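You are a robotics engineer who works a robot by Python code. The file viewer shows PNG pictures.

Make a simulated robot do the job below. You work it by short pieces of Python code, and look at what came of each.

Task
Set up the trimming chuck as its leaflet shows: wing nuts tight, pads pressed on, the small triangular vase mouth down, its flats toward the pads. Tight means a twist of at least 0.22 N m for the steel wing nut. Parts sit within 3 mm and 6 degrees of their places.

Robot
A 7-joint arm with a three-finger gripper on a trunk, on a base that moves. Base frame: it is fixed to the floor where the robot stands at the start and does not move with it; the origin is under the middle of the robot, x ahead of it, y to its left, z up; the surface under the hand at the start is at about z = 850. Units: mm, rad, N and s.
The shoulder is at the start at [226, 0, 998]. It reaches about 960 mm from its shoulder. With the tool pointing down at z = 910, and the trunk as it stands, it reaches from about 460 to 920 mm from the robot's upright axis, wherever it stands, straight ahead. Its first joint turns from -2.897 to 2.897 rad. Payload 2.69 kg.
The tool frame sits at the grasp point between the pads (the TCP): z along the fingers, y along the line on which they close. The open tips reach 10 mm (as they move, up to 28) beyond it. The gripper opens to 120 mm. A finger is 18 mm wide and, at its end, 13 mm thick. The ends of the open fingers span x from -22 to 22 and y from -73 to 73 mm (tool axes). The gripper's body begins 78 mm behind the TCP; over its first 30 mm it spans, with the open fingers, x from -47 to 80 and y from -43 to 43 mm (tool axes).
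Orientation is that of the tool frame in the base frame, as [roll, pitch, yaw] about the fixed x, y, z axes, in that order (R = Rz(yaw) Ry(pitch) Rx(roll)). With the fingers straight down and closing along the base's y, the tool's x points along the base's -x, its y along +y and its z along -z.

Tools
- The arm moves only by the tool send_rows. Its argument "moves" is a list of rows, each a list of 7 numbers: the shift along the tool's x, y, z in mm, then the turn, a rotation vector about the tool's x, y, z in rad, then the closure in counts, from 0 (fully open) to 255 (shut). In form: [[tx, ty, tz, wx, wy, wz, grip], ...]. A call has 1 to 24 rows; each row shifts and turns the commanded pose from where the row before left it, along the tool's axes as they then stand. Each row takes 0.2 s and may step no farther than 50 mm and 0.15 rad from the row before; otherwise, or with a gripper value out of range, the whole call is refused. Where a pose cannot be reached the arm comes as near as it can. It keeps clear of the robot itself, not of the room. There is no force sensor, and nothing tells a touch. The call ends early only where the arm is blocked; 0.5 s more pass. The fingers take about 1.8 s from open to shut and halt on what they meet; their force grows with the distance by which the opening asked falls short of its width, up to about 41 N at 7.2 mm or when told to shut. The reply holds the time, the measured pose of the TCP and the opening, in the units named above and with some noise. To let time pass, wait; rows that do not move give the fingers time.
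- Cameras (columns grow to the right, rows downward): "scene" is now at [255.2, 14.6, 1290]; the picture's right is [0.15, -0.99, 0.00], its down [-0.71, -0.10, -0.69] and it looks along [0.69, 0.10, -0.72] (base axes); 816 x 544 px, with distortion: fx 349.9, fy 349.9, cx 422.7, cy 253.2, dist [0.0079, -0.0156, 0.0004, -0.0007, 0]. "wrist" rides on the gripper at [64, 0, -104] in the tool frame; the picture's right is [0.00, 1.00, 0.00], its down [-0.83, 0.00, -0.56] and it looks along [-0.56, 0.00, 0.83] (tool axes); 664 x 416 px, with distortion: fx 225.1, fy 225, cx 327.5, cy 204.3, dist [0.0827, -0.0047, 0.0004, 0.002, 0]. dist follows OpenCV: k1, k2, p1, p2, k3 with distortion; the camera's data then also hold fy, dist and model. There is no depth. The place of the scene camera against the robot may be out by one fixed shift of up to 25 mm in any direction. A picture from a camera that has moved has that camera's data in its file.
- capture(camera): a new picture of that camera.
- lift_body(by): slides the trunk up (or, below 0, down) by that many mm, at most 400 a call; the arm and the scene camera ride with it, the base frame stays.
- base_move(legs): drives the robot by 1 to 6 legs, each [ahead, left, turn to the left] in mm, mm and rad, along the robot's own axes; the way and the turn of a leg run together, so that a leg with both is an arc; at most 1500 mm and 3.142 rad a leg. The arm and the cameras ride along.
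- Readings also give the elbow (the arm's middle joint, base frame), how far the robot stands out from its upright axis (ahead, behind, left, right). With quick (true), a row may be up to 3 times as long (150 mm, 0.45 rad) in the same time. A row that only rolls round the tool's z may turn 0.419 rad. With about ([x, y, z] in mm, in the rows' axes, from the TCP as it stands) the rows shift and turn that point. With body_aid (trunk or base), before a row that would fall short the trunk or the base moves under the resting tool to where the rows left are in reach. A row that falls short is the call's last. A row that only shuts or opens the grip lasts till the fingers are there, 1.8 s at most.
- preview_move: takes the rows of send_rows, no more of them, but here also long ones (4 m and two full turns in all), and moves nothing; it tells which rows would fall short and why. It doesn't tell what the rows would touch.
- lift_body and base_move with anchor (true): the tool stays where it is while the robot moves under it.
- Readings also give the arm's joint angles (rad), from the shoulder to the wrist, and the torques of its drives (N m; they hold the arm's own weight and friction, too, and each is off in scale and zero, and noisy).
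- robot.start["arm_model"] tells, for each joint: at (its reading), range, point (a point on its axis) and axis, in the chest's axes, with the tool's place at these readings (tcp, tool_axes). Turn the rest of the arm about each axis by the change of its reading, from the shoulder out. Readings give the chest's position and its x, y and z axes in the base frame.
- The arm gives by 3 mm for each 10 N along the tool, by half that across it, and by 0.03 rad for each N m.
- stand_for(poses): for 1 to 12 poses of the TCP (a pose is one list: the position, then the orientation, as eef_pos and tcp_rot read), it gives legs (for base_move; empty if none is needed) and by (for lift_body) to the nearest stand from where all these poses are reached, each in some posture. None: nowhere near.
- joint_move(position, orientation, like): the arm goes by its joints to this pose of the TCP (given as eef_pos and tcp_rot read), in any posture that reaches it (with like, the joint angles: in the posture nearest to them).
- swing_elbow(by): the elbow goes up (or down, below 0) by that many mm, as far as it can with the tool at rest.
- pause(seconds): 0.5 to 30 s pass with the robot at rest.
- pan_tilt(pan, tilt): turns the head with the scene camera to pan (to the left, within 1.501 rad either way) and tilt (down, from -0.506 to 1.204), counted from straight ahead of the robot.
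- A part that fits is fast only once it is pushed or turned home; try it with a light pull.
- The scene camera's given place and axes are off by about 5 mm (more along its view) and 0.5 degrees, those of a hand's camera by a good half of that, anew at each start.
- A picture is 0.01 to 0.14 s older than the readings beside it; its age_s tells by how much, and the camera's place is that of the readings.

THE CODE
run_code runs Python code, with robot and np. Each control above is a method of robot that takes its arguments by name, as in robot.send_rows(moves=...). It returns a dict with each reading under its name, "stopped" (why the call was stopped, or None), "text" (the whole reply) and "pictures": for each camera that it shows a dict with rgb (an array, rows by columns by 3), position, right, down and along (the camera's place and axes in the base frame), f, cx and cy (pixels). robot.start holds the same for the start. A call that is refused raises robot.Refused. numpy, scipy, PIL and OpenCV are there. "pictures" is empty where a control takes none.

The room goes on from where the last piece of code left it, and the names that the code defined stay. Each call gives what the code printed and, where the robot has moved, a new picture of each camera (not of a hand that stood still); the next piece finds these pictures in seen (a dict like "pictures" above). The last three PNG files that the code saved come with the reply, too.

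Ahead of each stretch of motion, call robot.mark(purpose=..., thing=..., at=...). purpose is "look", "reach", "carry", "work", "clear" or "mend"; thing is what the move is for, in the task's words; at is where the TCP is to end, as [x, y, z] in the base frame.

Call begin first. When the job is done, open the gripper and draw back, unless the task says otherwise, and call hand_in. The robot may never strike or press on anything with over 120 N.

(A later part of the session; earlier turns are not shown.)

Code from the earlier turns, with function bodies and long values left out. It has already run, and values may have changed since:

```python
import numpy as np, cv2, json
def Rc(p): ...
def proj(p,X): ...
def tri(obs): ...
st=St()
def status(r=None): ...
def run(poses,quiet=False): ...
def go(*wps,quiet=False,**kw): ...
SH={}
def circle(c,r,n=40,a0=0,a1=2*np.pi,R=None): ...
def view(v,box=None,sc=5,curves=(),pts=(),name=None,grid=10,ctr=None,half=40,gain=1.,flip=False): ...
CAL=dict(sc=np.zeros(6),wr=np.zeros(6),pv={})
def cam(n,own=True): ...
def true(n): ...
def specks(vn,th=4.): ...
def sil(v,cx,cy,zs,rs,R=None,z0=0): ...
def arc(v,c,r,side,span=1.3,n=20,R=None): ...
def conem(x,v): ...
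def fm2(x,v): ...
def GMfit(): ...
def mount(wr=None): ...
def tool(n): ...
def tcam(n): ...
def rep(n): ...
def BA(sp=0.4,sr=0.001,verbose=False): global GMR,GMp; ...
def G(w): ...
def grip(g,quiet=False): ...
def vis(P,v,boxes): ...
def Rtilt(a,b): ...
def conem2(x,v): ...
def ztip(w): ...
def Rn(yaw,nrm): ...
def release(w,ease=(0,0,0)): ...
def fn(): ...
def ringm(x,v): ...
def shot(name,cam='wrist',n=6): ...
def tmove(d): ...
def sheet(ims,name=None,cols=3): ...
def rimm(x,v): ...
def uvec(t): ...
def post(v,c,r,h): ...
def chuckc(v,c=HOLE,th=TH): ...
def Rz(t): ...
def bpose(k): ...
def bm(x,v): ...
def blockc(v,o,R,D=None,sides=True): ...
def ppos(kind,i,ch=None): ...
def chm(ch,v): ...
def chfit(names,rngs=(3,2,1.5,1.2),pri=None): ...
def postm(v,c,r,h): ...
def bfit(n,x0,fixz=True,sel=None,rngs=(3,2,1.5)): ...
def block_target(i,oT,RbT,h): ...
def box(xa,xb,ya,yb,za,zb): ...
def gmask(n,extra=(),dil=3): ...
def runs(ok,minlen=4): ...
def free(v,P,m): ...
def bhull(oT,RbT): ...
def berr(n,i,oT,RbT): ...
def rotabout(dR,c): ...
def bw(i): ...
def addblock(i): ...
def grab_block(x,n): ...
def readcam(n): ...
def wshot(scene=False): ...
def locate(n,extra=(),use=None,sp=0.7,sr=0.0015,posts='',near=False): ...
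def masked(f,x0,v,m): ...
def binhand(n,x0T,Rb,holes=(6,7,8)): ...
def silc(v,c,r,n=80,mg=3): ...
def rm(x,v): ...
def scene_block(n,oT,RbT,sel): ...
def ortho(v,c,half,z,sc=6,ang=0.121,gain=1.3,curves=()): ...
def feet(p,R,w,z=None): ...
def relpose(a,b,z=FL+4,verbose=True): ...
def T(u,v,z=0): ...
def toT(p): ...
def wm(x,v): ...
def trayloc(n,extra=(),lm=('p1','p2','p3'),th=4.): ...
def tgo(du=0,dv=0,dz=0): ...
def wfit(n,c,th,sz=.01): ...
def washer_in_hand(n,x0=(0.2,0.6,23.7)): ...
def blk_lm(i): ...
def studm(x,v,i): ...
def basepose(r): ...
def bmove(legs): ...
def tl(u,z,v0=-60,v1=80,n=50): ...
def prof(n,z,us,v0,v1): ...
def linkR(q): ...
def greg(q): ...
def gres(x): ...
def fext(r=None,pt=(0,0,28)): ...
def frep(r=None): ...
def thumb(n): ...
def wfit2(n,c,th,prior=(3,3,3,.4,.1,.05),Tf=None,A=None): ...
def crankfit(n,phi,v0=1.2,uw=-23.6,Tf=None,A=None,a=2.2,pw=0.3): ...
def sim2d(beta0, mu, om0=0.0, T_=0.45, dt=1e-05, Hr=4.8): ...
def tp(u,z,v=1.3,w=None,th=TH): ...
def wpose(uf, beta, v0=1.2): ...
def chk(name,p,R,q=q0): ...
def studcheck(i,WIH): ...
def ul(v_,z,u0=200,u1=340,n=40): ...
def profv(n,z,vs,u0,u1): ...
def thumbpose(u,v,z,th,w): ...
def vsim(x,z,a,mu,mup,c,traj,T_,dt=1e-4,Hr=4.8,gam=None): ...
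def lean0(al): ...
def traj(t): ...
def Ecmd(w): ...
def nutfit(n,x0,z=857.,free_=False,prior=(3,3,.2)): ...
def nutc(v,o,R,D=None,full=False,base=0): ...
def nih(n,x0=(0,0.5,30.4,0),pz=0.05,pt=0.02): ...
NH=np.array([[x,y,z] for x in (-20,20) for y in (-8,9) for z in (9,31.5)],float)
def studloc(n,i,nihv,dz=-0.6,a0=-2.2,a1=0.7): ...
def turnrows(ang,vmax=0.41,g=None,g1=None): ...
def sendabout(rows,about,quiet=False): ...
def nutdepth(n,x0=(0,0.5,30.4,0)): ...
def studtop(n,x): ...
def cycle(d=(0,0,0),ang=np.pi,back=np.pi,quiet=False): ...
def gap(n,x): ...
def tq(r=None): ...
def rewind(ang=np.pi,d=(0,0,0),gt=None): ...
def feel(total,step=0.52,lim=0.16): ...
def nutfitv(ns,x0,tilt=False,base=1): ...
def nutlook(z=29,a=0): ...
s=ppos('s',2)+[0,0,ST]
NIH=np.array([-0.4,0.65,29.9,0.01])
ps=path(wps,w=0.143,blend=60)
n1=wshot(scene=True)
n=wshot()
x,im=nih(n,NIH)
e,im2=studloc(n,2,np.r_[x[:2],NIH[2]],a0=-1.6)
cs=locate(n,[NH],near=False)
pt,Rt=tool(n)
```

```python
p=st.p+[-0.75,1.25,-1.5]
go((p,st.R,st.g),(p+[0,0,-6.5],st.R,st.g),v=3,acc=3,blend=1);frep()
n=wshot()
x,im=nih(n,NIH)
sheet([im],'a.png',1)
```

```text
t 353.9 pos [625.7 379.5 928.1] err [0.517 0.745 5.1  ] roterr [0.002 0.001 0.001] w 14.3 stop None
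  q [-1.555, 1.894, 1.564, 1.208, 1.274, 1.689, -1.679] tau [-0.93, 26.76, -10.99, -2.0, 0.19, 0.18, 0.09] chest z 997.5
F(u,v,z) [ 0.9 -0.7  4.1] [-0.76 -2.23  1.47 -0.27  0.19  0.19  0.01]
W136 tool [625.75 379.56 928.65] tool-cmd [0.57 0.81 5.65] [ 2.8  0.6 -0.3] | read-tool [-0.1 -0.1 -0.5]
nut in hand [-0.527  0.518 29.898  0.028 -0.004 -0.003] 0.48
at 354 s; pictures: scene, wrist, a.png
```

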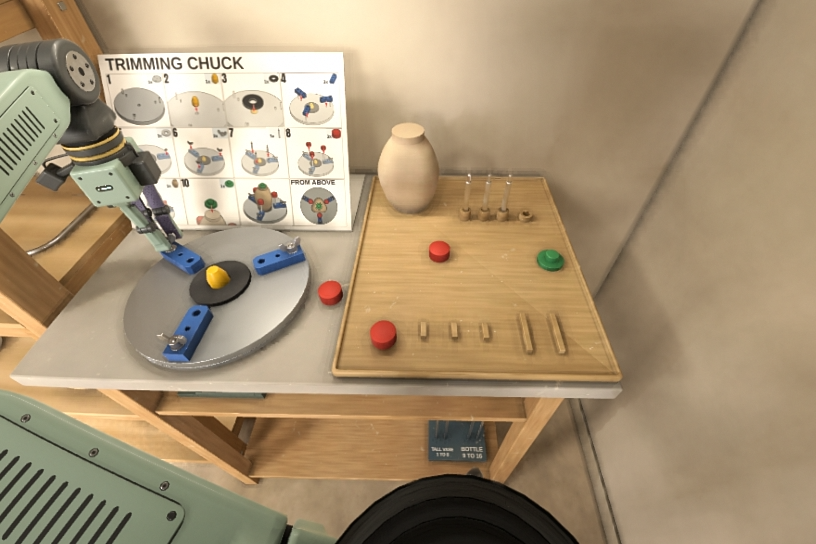

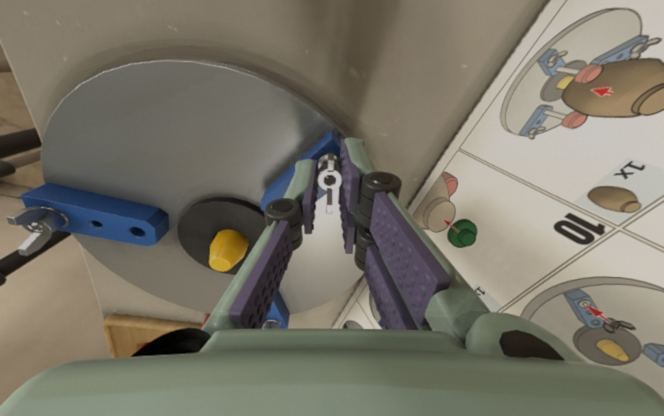

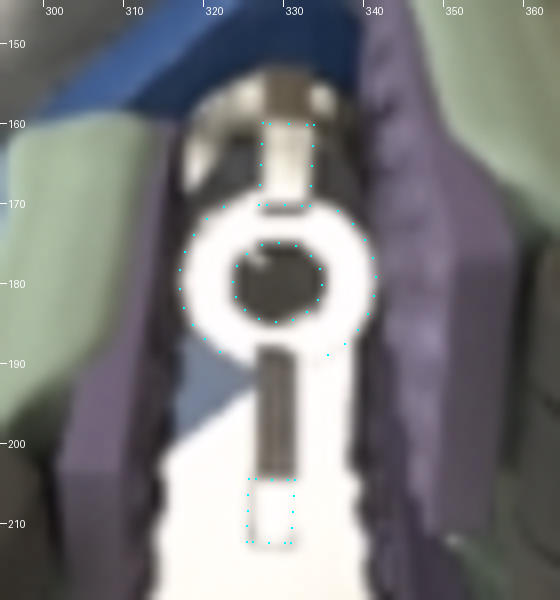

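```python
go((st.p+[0,0,-3],st.R,st.g),v=2,acc=2);frep()
n=wshot()
x,im=nih(n,NIH)
sheet([im],'a.png',1)
```

```text
t 354.8 pos [626.5 377.6 924.5] err [ 1.317 -1.155  4.5  ] roterr [ 0.002  0.001 -0.001] w 14.3 stop None
  q [-1.559, 1.887, 1.567, 1.215, 1.278, 1.682, -1.682] tau [-1.82, 29.68, -10.94, -2.36, 0.5, 0.93, 0.04] chest z 997.4
F(u,v,z) [ 3.7 -1.  -0.4] [-1.65  0.69  1.58 -0.68  0.5   0.94 -0.04]
W137 tool [626.49 378.61 924.36] tool-cmd [ 1.31 -0.15  4.36] [ 2.1  1.5 -0.8] | read-tool [ 0.  -1.   0.1]
nut in hand [-0.545  0.597 29.9    0.033 -0.008 -0.003] 0.47
at 355 s; pictures: scene, wrist, a.png
```

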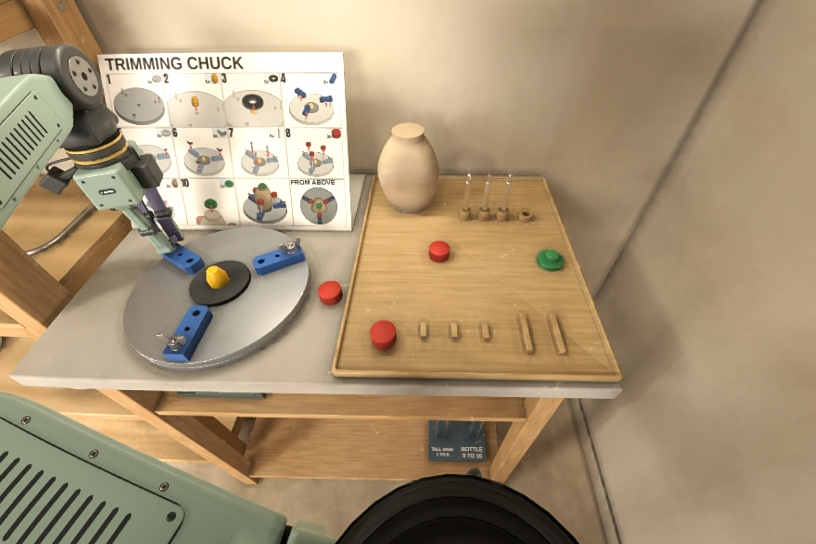

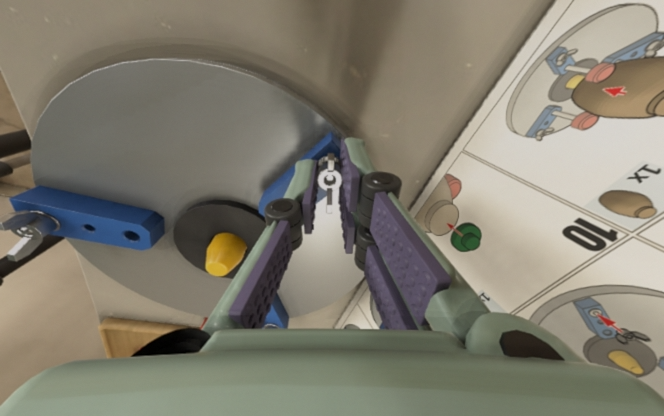

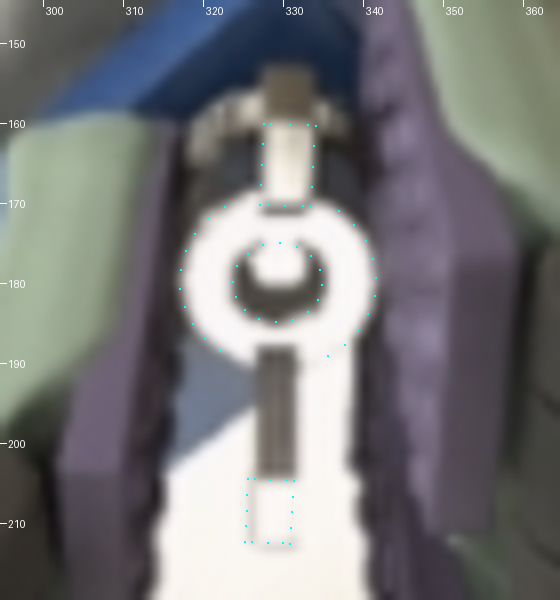

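```python
go((st.p+[0.5,-0.1,-2.6],st.R,st.g),v=2,acc=2);frep()
n=wshot()
x,im=nih(n,NIH)
sheet([im,studtop(n,x)],'a.png',2)
```

```text
t 355.3 pos [626.5 377.6 924.5] err [ 0.817 -1.055  7.1  ] roterr [-0.     0.001  0.001] w 14.3 stop None
  q [-1.555, 1.887, 1.567, 1.213, 1.278, 1.682, -1.682] tau [-1.2, 26.12, -9.84, -2.34, 1.04, -0.11, 0.09] chest z 997.6
F(u,v,z) [-0.  -3.6  6.4] [-1.03 -2.89  2.67 -0.66  1.04 -0.09  0.01]
W138 tool [626.5  378.58 924.33] tool-cmd [ 0.82 -0.07  6.93] [0.9 1.1 0.5] | read-tool [-0.  -1.   0.2]
nut in hand [-0.589  0.592 29.9    0.034 -0.008 -0.006] 0.47
stud top above nut bottom 6.08 [23.816  2.193] 0.11801206062623293
at 355 s; pictures: scene, wrist, a.png
```

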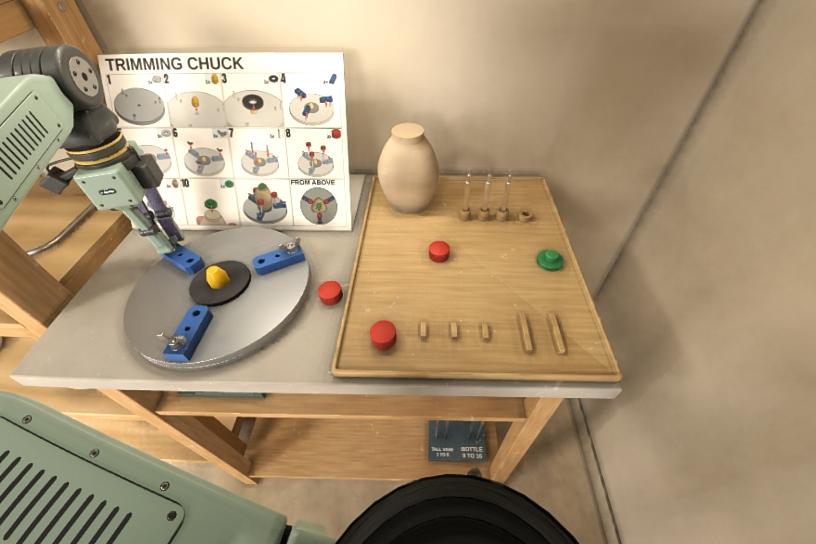

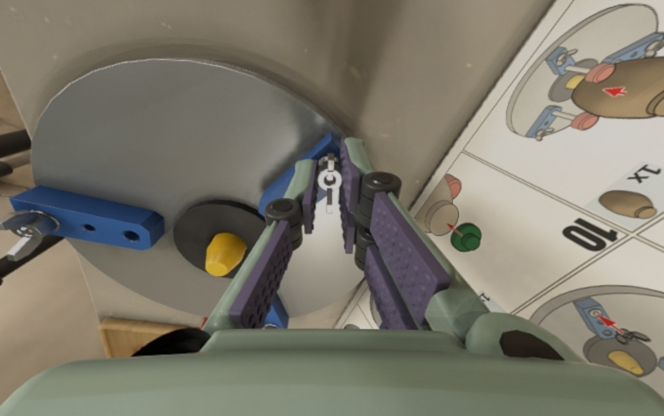

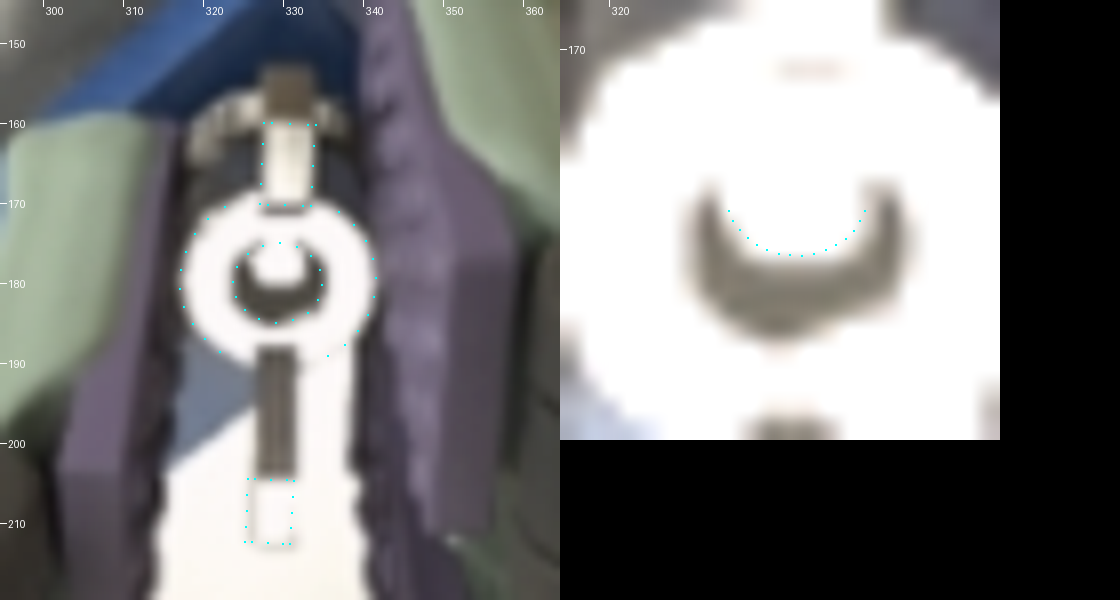

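```python
robot.mark(purpose='work',thing='wing nut',at=[626.5,378.0,921.0])
AX=[-0.3,0.62,0]
rows=turnrows(4.25)
t=st.R.T@np.array([0,-0.4,0.]);rows[0][0]=float(t[0]);rows[0][1]=float(t[1])
sendabout(rows,AX);TOT=4.25
print('tq',tq())
n=wshot()
x,im=nih(n,NIH)
sheet([im,studtop(n,x)],'a.png',2)
```

```text
t 358.1 pos [627.6 377.8 923.4] err [0.929 0.174 6.   ] roterr [-0.002 -0.001  0.007] w 14.0 stop None
  q [-1.546, 1.773, 1.417, 1.213, 1.428, 1.784, 2.538] tau [-0.99, 26.61, -10.46, -1.5, 1.08, -0.03, 0.07] chest z 1000.8
F(u,v,z) [-0.2 -3.9  6.2] [-0.82 -2.85  2.34 -1.8   1.12 -0.09 -0.01]
tq -0.009999999999999995
W139 tool [627.52 377.7  923.68] tool-cmd [0.85 0.08 6.28] [-2.3 -1.3  6. ] | read-tool [ 0.1  0.1 -0.3]
nut in hand [-0.185  1.032 29.894 -0.025 -0.019  0.025] 0.62
stud top above nut bottom 5.64 [24.253  2.196] 0.4751427164780575
at 358 s; pictures: scene, wrist, a.png
```

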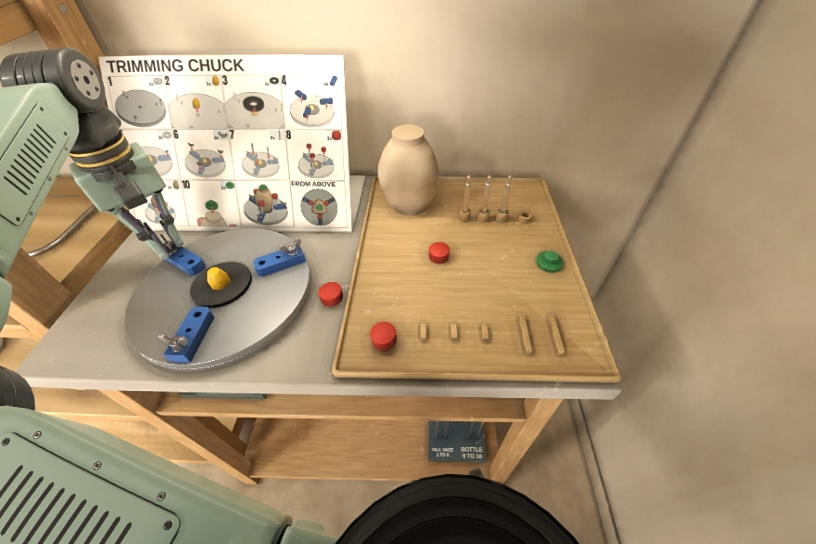

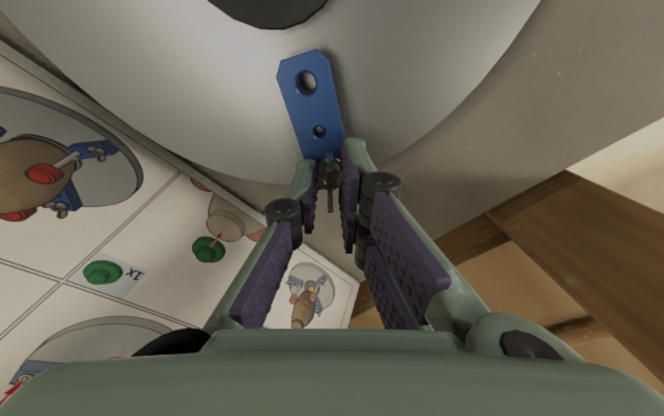

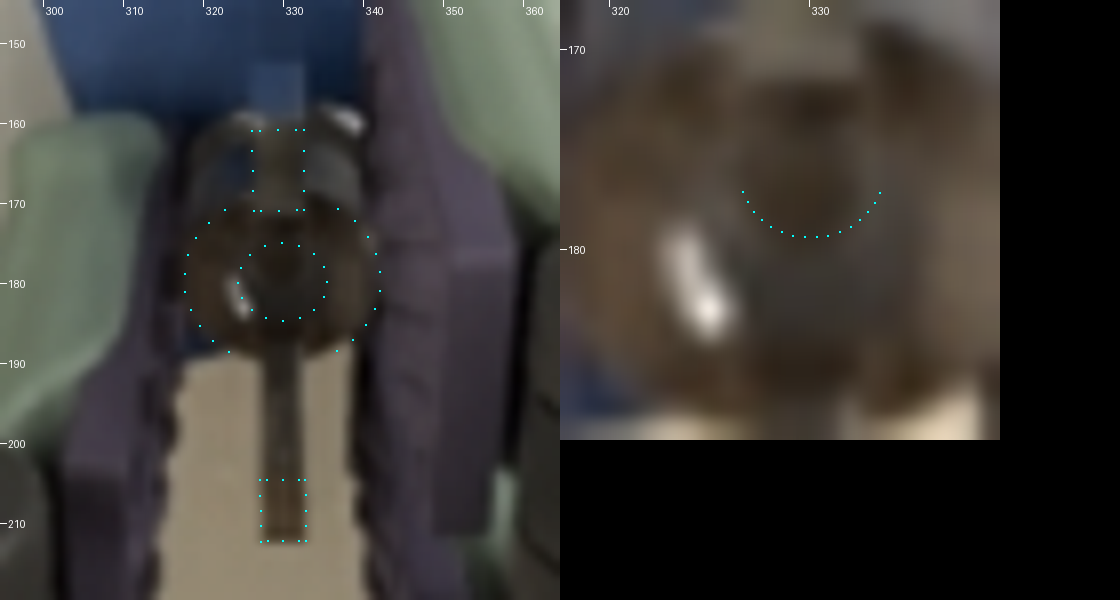

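```python
AX=[-0.15,0.62,0]
cycle(d=(0,-0.3,0));TOT+=np.pi;print('tq',tq(),TOT)
x=nutlook(z=28)
```

```text
t 364.1 pos [626.7 377.1 921. ] err [ 0.029 -0.226  3.6  ] roterr [-0.001  0.002 -0.001] w 14.0 stop None
  q [-1.548, 1.778, 1.429, 1.216, 1.421, 1.773, 2.545] tau [-0.94, 29.87, -12.55, -2.0, 0.99, -0.02, 0.08] chest z 1000.5
F(u,v,z) [-0.1 -3.7 -0.3] [-0.77  0.44  0.26 -2.17  1.02 -0.08 -0.  ]
tq 0.0 7.391592653589793
W140 tool [626.48 377.72 921.61] tool-cmd [-0.19  0.4   4.21] [-0.6  2.1 -2. ] | read-tool [ 0.2 -0.6 -0.6]
nut in hand [-0.12  0.7  27.84 -0.04] 0.62 nut bottom z 893.77 tool z 921.61
W140 washer below nut bottom 1.26 washer z in tool [29.1] 0.7
stud top above nut bottom 5.68 [22.16  2.18] 0.2423194892810413
at 364 s; pictures: scene, wrist, a.png
```

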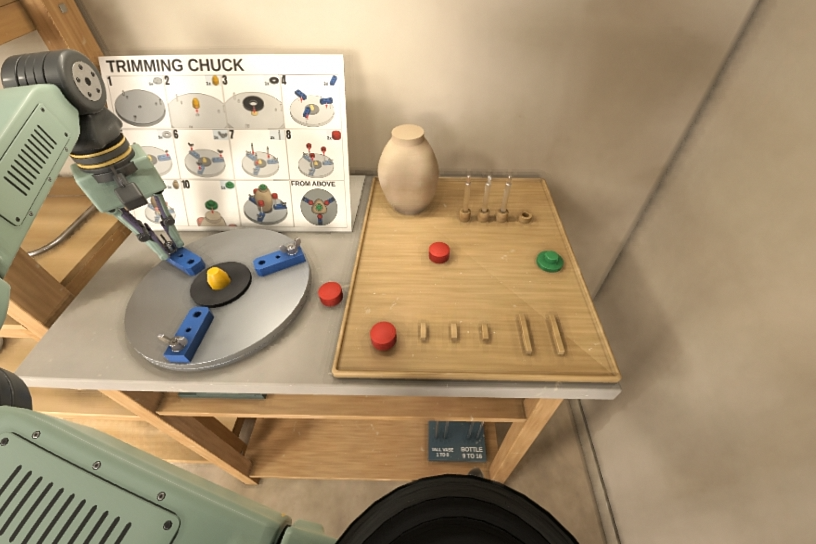

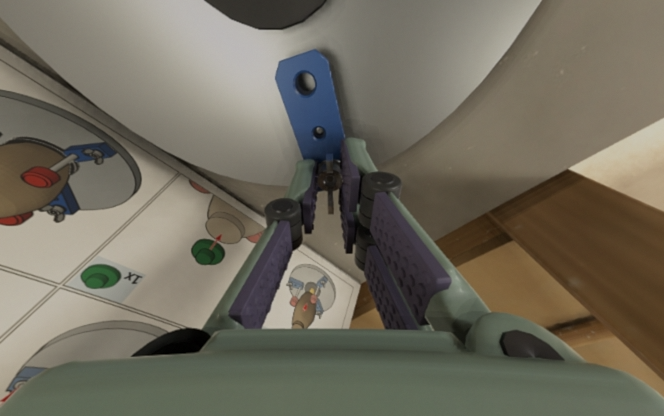

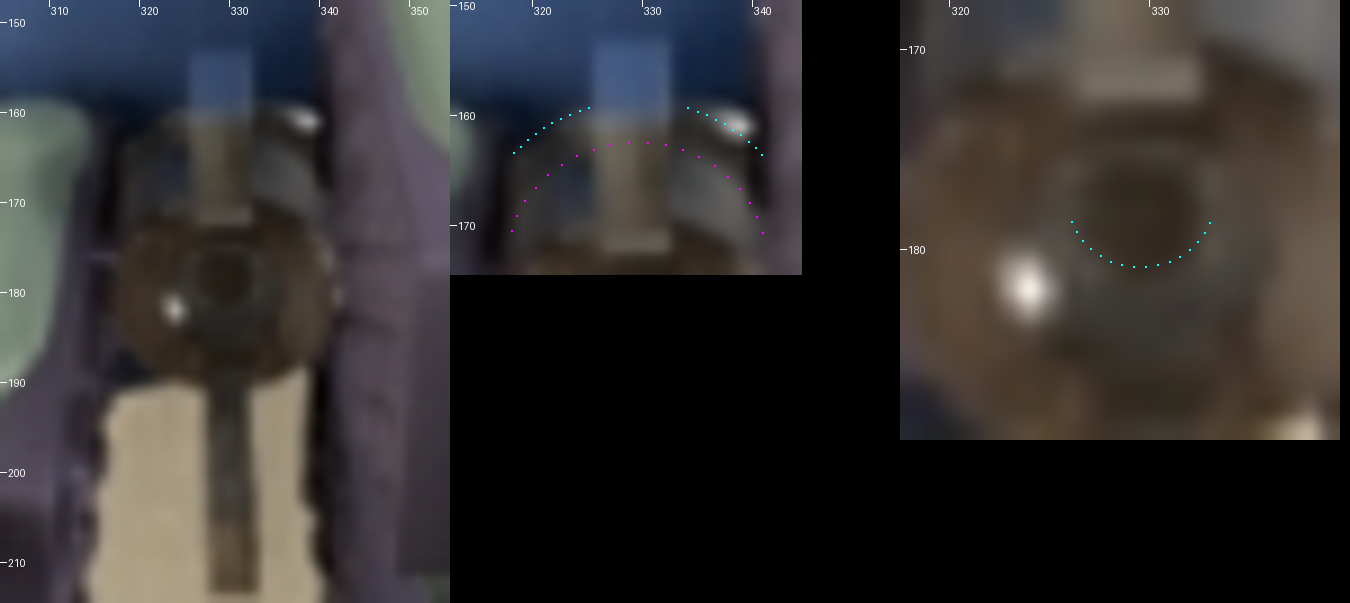

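```python
for k in range(4):
    r=cycle(d=(0,-0.3,0) if k==0 else (0,0,0));TOT+=np.pi;print('tq',round(tq(),2),round(TOT,2))
    if r['stopped'] or tq()>0.12 or abs(r['gripper_width']-14)>1.5: break
x=nutlook(z=29)
```

```text
t 370.1 pos [626.6 377.  920.6] err [-0.071 -0.026  3.2  ] roterr [ 0.     0.003 -0.001] w 14.0 stop None
  q [-1.548, 1.778, 1.429, 1.22, 1.421, 1.775, 2.543] tau [0.04, 33.53, -14.71, -1.82, 0.27, -0.28, 0.08] chest z 1000.4
F(u,v,z) [-1.2 -1.7 -7.2] [ 0.21  4.15 -1.89 -1.99  0.3  -0.34 -0.  ]
tq 0.0 10.53
t 375.9 pos [626.6 377.  920.8] err [-0.071 -0.026  3.4  ] roterr [-0.006  0.002  0.001] w 14.0 stop None
  q [-1.546, 1.777, 1.428, 1.213, 1.421, 1.778, 2.543] tau [-0.68, 31.57, -13.93, -1.88, 1.05, -0.48, 0.14] chest z 1000.5
F(u,v,z) [-1.7 -4.3 -3.5] [-0.51  2.11 -1.14 -2.08  1.08 -0.55  0.06]
tq 0.06 13.67
t 382.2 pos [626.7 377.1 920.5] err [0.029 0.074 3.1  ] roterr [-0.005 -0.     0.001] w 14.0 stop None
  q [-1.548, 1.777, 1.426, 1.218, 1.421, 1.775, 2.541] tau [-0.23, 34.07, -14.93, -1.57, 0.05, -0.09, 0.05] chest z 1000.5
F(u,v,z) [-0.4 -0.9 -8.3] [-0.06  4.67 -2.11 -1.76  0.08 -0.15 -0.03]
tq -0.03 16.82
t 387.9 pos [625.7 377.5 922.1] err [-0.971  0.474  4.7  ] roterr [ 0.002 -0.002 -0.001] w 14.0 stop None
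  q [-1.552, 1.778, 1.424, 1.223, 1.422, 1.773, 2.541] tau [-1.42, 29.09, -12.21, -0.96, 0.23, 0.82, 0.12] chest z 1000.5
F(u,v,z) [ 2.9 -0.5  0.3] [-1.25 -0.25  0.64 -1.14  0.26  0.77  0.04]
tq 0.04 19.96
W141 tool [626.51 377.77 921.82] tool-cmd [-0.16  0.74  4.42] [ 2.1 -2.5 -2.2] | read-tool [-0.8 -0.3  0.3]
nut in hand [-0.11  0.66 30.64 -0.1 ] 0.67 nut bottom z 891.18 tool z 921.82
W141 washer below nut bottom -0.24 washer z in tool [30.4] 0.66
stud top above nut bottom 7.64 [22.997  2.197] 0.6013054445270797
at 388 s; pictures: scene, wrist, a.png
```

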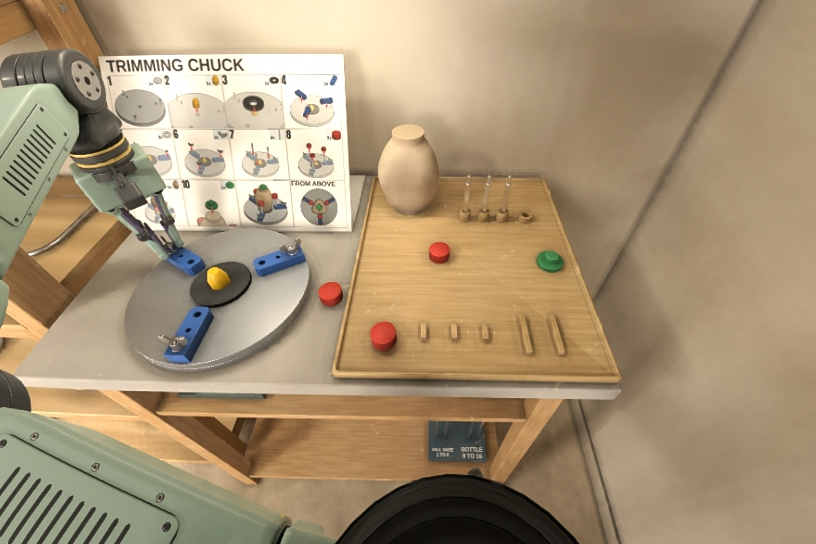

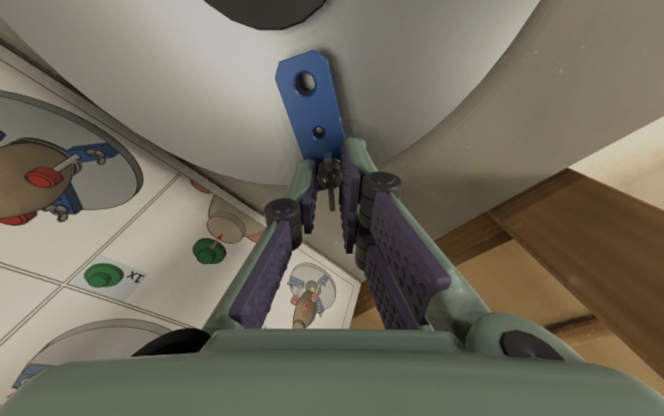

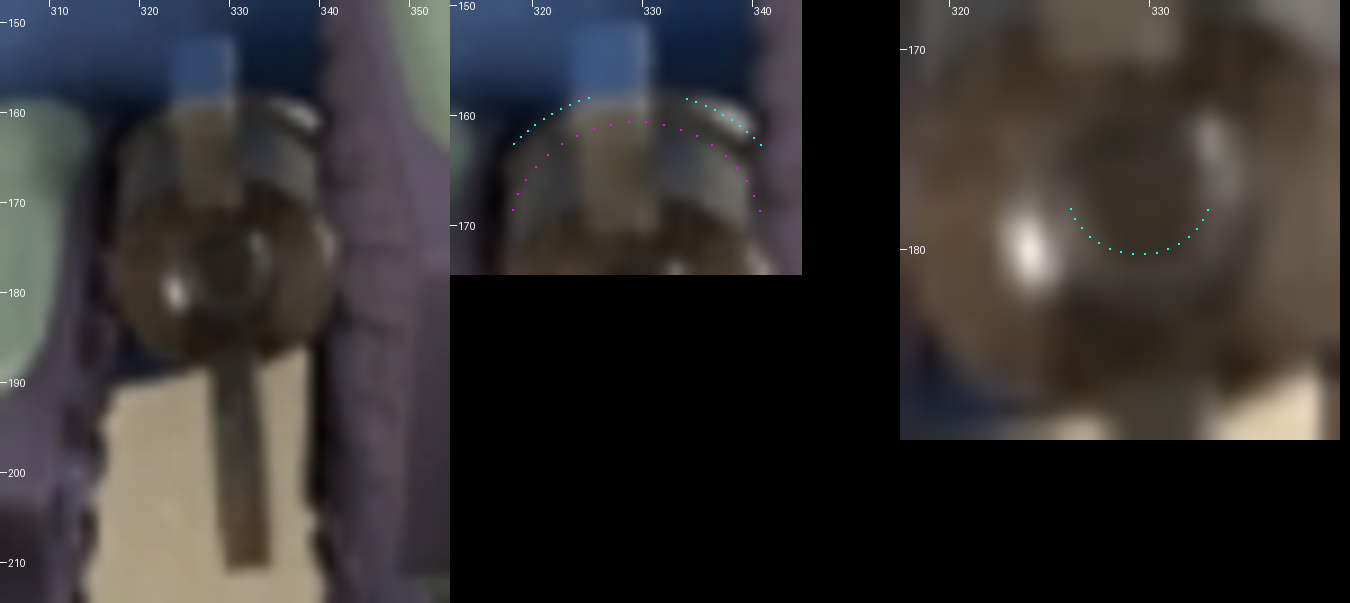

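```python
r=cycle(d=(0,0,-0.8),ang=np.pi+0.05,back=np.pi+0.05);TOT+=np.pi;print('tq',round(tq(),2),round(TOT,2))
if not r['stopped'] and tq()<0.12:
    sendabout(rewind(np.pi+0.15),AX)
    r=sendabout(turnrows(1.5),AX);print('tq',tq());TOT+=1.35
    if tq()<0.12:
        d,hit=feel(1.5,step=0.38,lim=0.13);TOT+=d;print(TOT,hit)
x=nutlook(z=30)
```

```text
t 394.1 pos [625.7 377.6 921.8] err [-0.971  0.574  5.2  ] roterr [-0.003 -0.004 -0.003] w 14.0 stop None
  q [-1.55, 1.777, 1.424, 1.218, 1.422, 1.775, 2.545] tau [-0.88, 29.89, -12.85, -1.76, 1.0, -0.31, 0.13] chest z 1000.6
F(u,v,z) [-1.1 -4.  -0.4] [-0.71  0.49 -0.03 -1.96  1.03 -0.36  0.05]
tq 0.05 23.1
t 398.5 pos [625.5 377.5 923. ] err [-0.316 -0.467  6.4  ] roterr [-0.001 -0.002  0.   ] w 14.0 stop None
  q [-1.559, 1.901, 1.6, 1.218, 1.248, 1.656, -0.717] tau [-1.21, 28.8, -11.33, -2.29, 0.0, 0.86, 0.1] chest z 1000.5
F(u,v,z) [3.2 0.4 0.3] [-1.04 -0.11  1.14 -0.29  0.06  0.88  0.02]
t 399.9 pos [626.7 377.5 922.1] err [ 0.016 -0.521  5.5  ] roterr [ 0.    -0.001 -0.005] w 14.0 stop None
  q [-1.553, 1.833, 1.504, 1.215, 1.346, 1.721, 0.768] tau [-0.75, 27.23, -11.22, -1.25, 0.08, 0.25, 0.07] chest z 1000.6
F(u,v,z) [ 0.9 -0.6  3.8] [-0.58 -1.93  1.51 -0.45  0.16  0.23 -0.01]
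tq -0.009999999999999995
  turned 0.38 tq 0.1 w 14.0 q7 1.138 None
  turned 0.76 tq -0.04 w 14.0 q7 1.515 None
  turned 1.14 tq 0.13 w 14.0 q7 1.89 None
  turned 1.5 tq 0.31 w 14.9 q7 2.246 None
25.94955592153876 True
W142 tool [626.95 377.39 923.35] tool-cmd [0.16 0.23 6.75] [-3.1 -6.3  7.6] | read-tool [-0.4 -1.7 -0.1]
nut in hand [-0.08  0.23 30.33 -0.08] 0.78 nut bottom z 893.02 tool z 923.35
W142 washer below nut bottom 1.08 washer z in tool [31.41] 0.49
stud top above nut bottom 9.55 [20.785  2.213] 0.5264002570891488
at 403 s; pictures: scene, wrist, a.png
```

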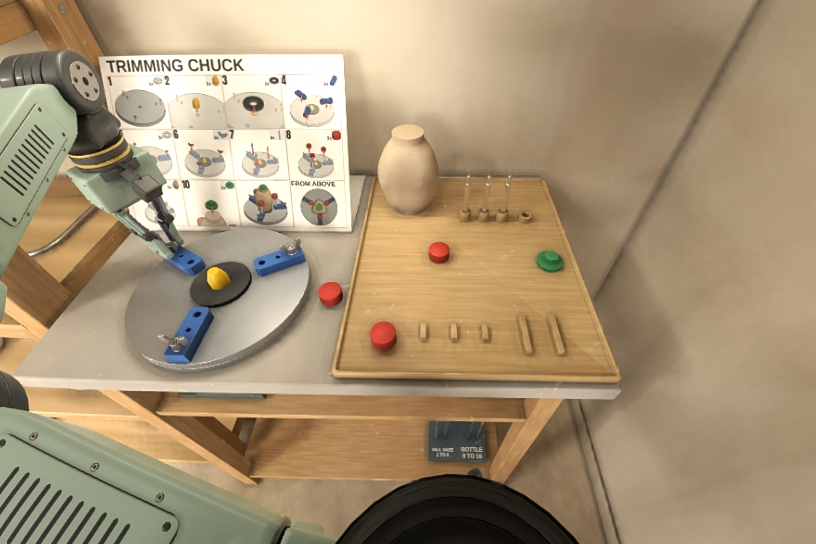

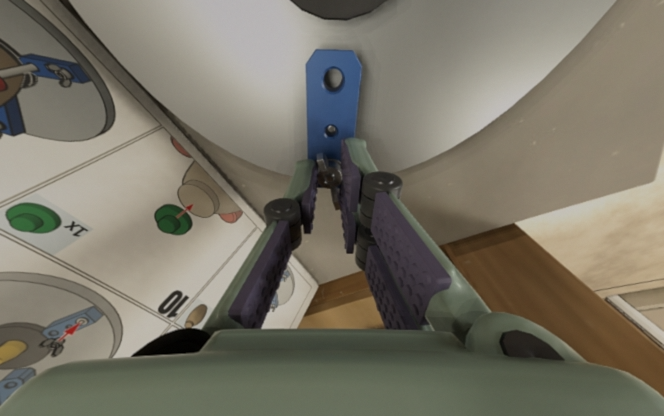

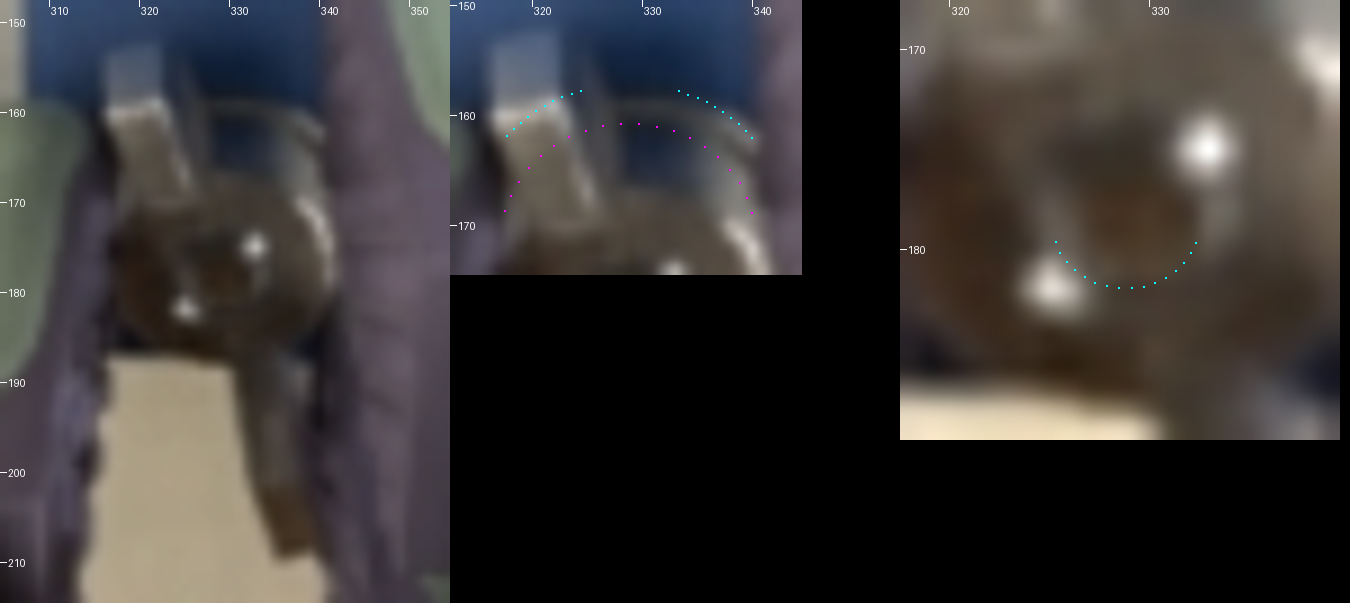

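```python
d,hit=feel(0.48,step=0.12,lim=0.42);TOT+=d;print(TOT,hit);status();frep()
x=nutlook(z=32.5,a=-0.45)
```

```text
turned 0.12 tq 0.38 w 15.1 q7 2.361 None
  turned 0.24 tq 0.4 w 16.0 q7 2.473 None
  turned 0.36 tq 0.46 w 16.5 q7 2.597 None
26.30955592153876 True
t 404.6 pos [625.5 377.8 922.5] err [-1.136  0.8    5.9  ] roterr [-0.002 -0.003  0.016] w 16.5 stop None
  q [-1.55, 1.775, 1.424, 1.215, 1.424, 1.777, 2.597] tau [1.06, 27.75, -11.76, -0.03, -1.01, 0.05, 0.54] chest z 1000.6
F(u,v,z) [-0.4  3.   3.1] [ 1.23 -1.7   1.05 -0.26 -0.98 -0.01  0.46]
W143 tool [625.89 378.79 922.78] tool-cmd [-0.74  1.79  6.18] [-2.5 -2.8 16.3] | read-tool [-0.4 -1.  -0.3]
nut in hand [-0.07 -0.44 32.26 -0.48] 0.62 nut bottom z 890.52 tool z 922.78
W143 washer below nut bottom 0.85 washer z in tool [33.11] 0.39
stud top above nut bottom 10.16 [22.102  2.235] 0.4523460519133663
at 405 s; pictures: scene, wrist, a.png
```

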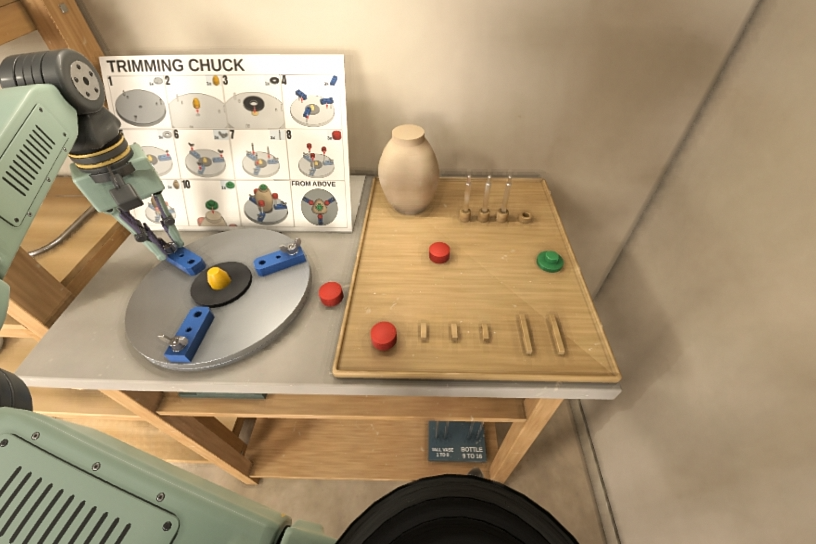

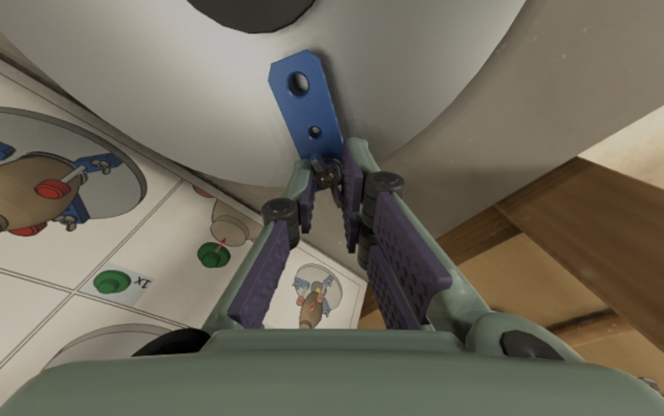

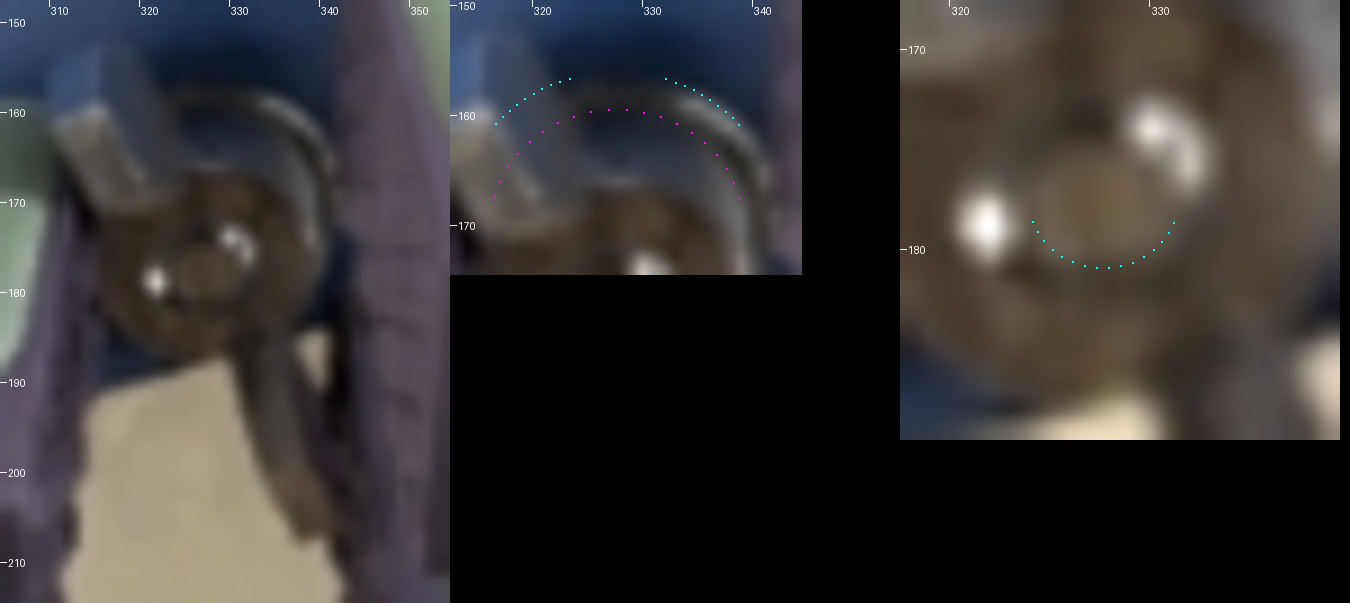

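```python
RT0=[np.array(a,float) for a in [(811,-93,952),(816.6,-132,954),(821.7,-168,953.6)]]
c0=np.array([816,-131,910.])
ims=[];good=[]
for k in SH:
    if k[0]!='W': continue
    try: v=cam(k)
    except Exception as e: continue
    P=np.array([[*r[:2],z] for r in RT0 for z in (873,953)])
    c=(P-v['position'])@Rc(v)
    if (c[:,2]<20).any(): continue
    uv=proj(v,P)
    ang=np.hypot(c[:,0],c[:,1])/c[:,2]
    ins=(uv[:,0]>3)&(uv[:,0]<660)&(uv[:,1]>3)&(uv[:,1]<320)&(ang<1.8)
    if ins.sum()>=4: good.append((k,int(ins.sum()),v['position'].round(0).tolist(),round(float(np.linalg.norm(v['position']-c0)))))
for g in good: print(g)
```

```text
('W0', 4, [422.0, -116.0, 1174.0], 475)
('W1', 6, [479.0, 191.0, 1133.0], 516)
('W3', 6, [673.0, -185.0, 1104.0], 247)
('W82', 6, [862.0, -234.0, 1075.0], 200)
('W97', 4, [869.0, -257.0, 1026.0], 179)
('W102', 5, [773.0, -235.0, 1018.0], 156)
('W103', 4, [776.0, -237.0, 987.0], 137)
('W104', 4, [776.0, -237.0, 987.0], 137)
at 405 s; pictures: none, as the robot has not moved
```

```python
ims=[]
for k in ['W3','W82','W97','W102','W104','W129','W130','W133','S134']:
    v=cam(k);P=np.array([[*r[:2],z] for r in RT0 for z in (857,956)]);uv=proj(v,P);H,W_=v['rgb'].shape[:2]
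    uv=np.clip(uv,[0,0],[W_,H]);x0,y0=np.maximum(uv.min(0)-25,0);x1,y1=np.minimum(uv.max(0)+25,[W_,H]);sc=min(590/(x1-x0),590/(y1-y0))
    ims.append(view(v,(int(x0),int(y0),int(x1),int(y1)),sc,pts=list(P),grid=20))
sheet(ims,'a.png',3)
```

```text
at 405 s; pictures: a.png
```

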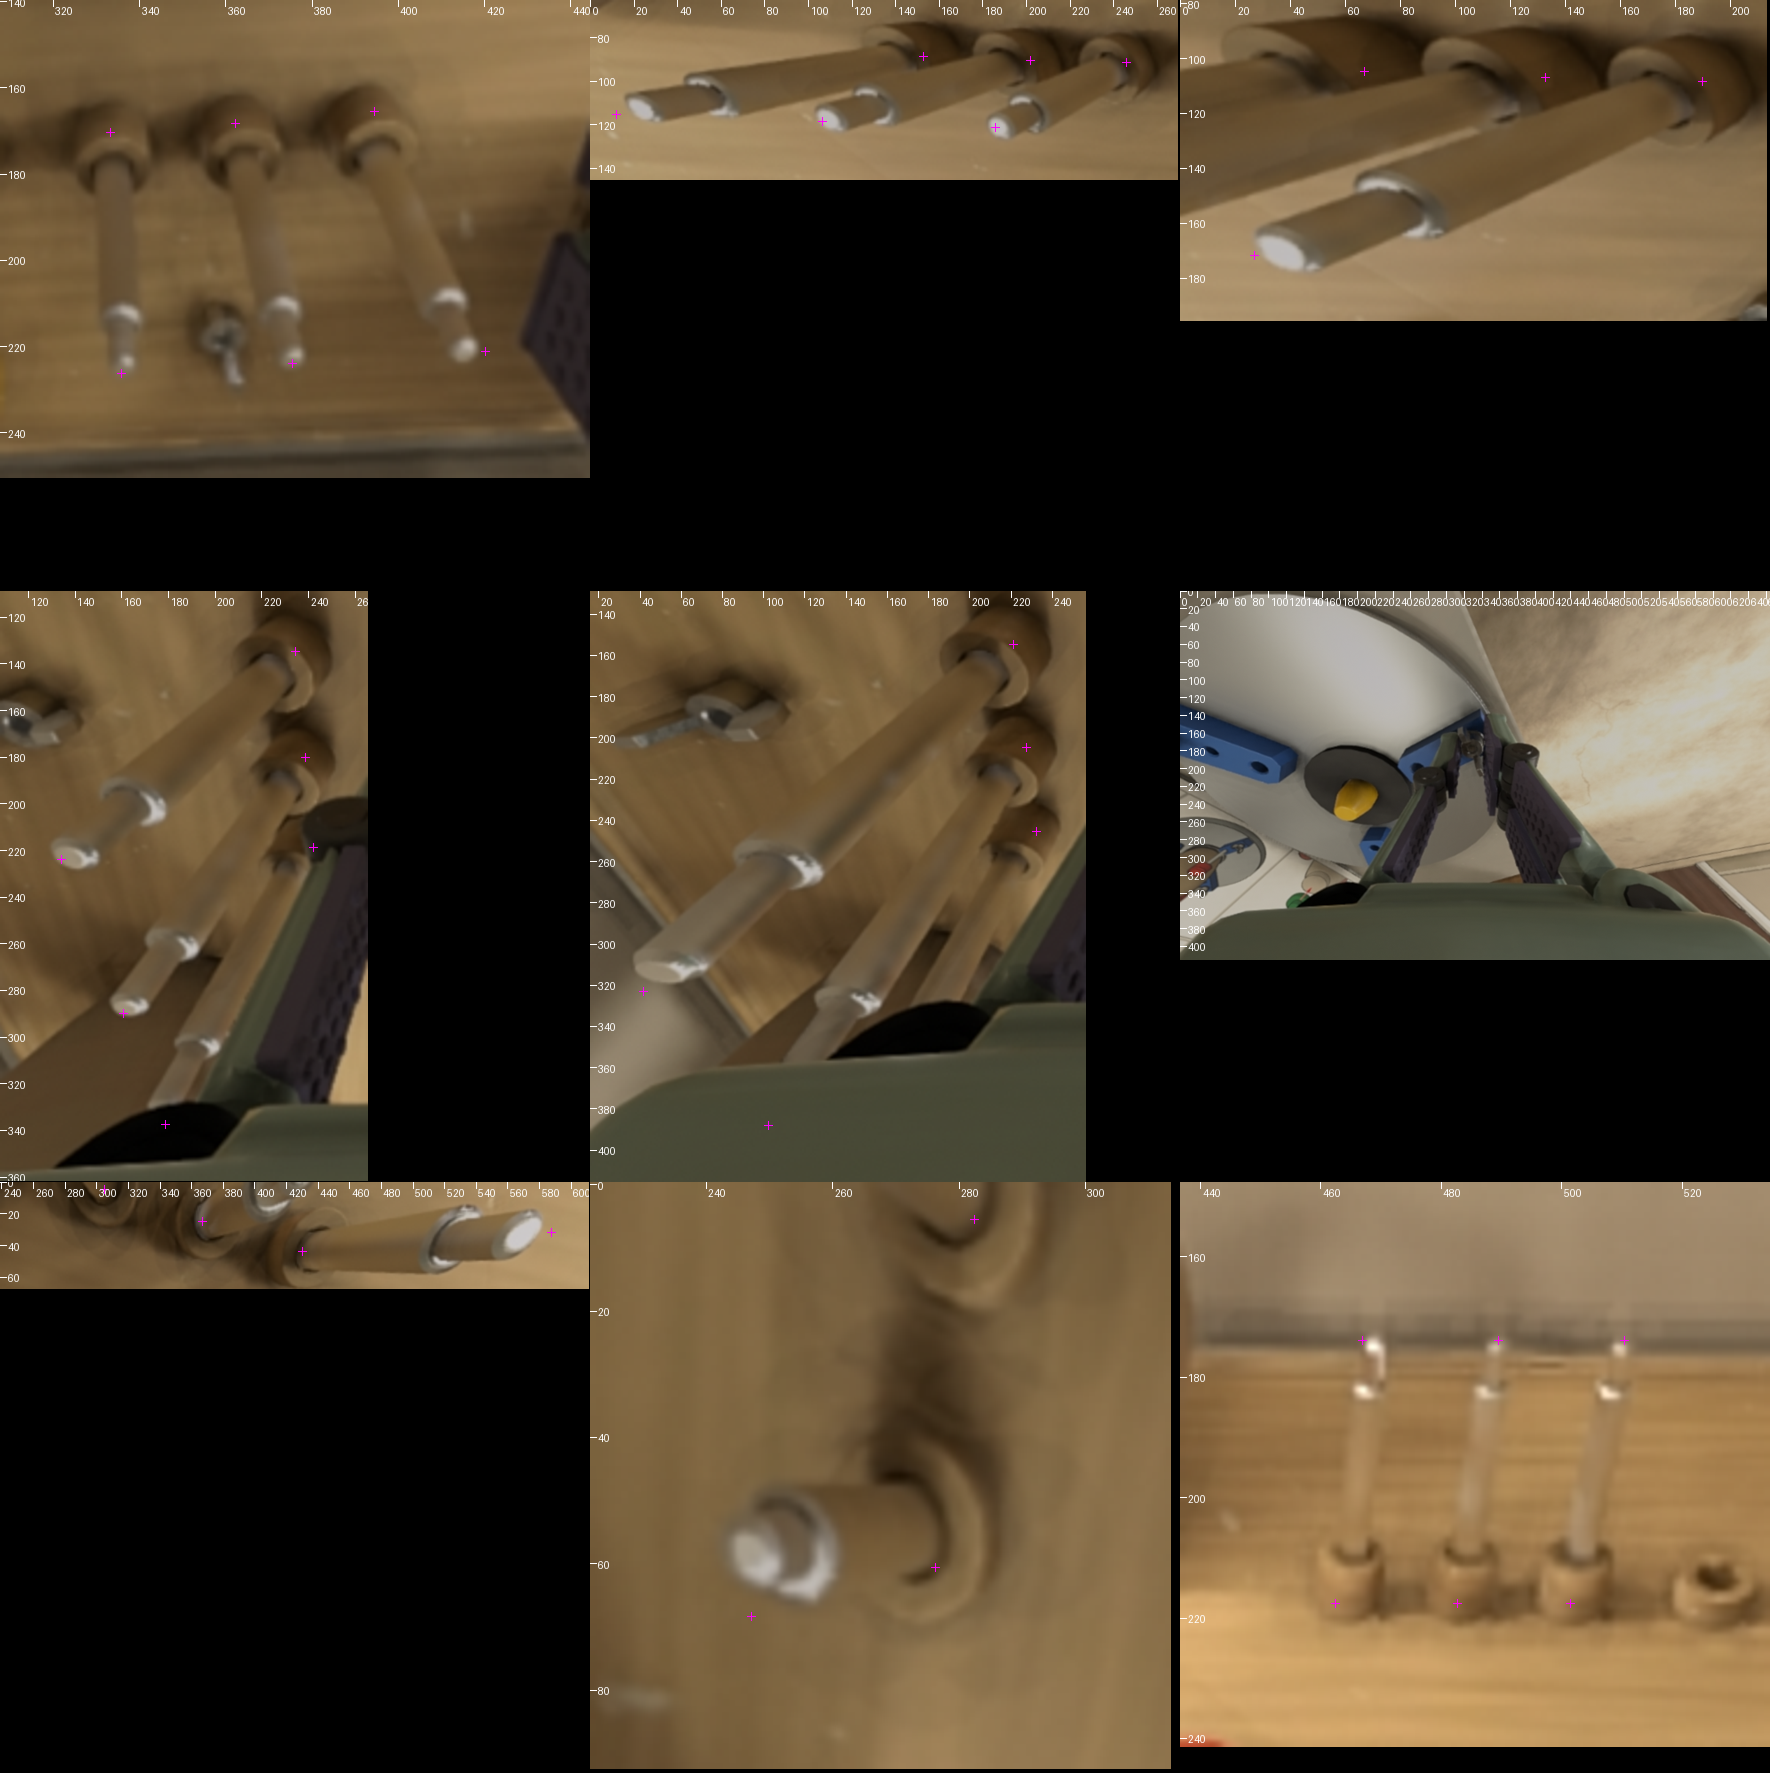

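```python
obs={'A':[('W82',(21.5,111)),('W130',(569,33.5)),('W133',(247.5,58)),('W3',(415,220.5))],
'B':[('W82',(109,117.5)),('W102',(162,287)),('W3',(376,222))],
'C':[('W82',(188,121)),('W97',(37,170)),('W102',(137,222)),('W104',(50,313)),('W3',(337,223.5))]}
TOP={}
for k,o in obs.items():
    X,res=tri([(cam(n_),uv) for n_,uv in o]);TOP[k]=X;print(k,X,res)
def rodc(v,top,R,d,lo=70,parts='stch'):
    # top: centre of tip's top face; R: rod axes (z up); d: (R1,R2,Ltip)
    R1,R2,Lt=d[:3];out=[]
    if 's' in parts:
        zs=np.linspace(-lo,-Lt-3,24);cs,psi=sil(v,top[0],top[1],zs,R1+0*zs,R,top[2]);out+=cs
    if 't' in parts:
        zs=np.linspace(-Lt+4,-2,7);cs,psi=sil(v,top[0],top[1],zs,R2+0*zs,R,top[2]);out+=cs
    C=R.T@(v['position']-top);psi=np.arctan2(C[1],C[0])
    if 'c' in parts: out.append(circle(top+R@[0,0,-0.5],R2-0.15,12,psi+np.pi-1.3,psi+np.pi+1.3,R))
    if 'h' in parts: out.append(circle(top+R@[0,0,-Lt-0.6],R1,12,psi-1.3,psi+1.3,R))
    return out
RDm=np.array([4.8,3.2,15.])
ims=[]
for k,vs in [('C',['W97','W104','W102','W82']),('A',['W130','W133']),('B',['W82','W102','W104'])]:
    for n_ in vs:
        v=cam(n_);cs=rodc(v,TOP[k],np.eye(3),RDm);uv=proj(v,np.vstack(cs));x0,y0=np.maximum(uv.min(0)-15,0);x1,y1=np.minimum(uv.max(0)+15,[664,416]);sc=min(590/(x1-x0),590/(y1-y0))
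        ims.append(view(v,(int(x0),int(y0),int(x1),int(y1)),sc,cs,grid=20))
sheet(ims,'a.png',3)
```

```text
A [812.407 -96.87  954.697] [array([2.1, 2.1]), array([-5.4, -0.4]), array([-0.9,  2. ]), array([-0.1,  0.7])]
B [ 816.742 -131.363  953.925] [array([-0.8, -0.4]), array([ 1.7, -0.5]), array([-0.2,  0.4])]
C [ 821.445 -167.624  953.73 ] [array([-0.5, -0.6]), array([-2.8, -0.7]), array([ 2.9, -1.2]), array([5. , 0.5]), array([-0.8,  0.8])]
at 405 s; pictures: a.png
```

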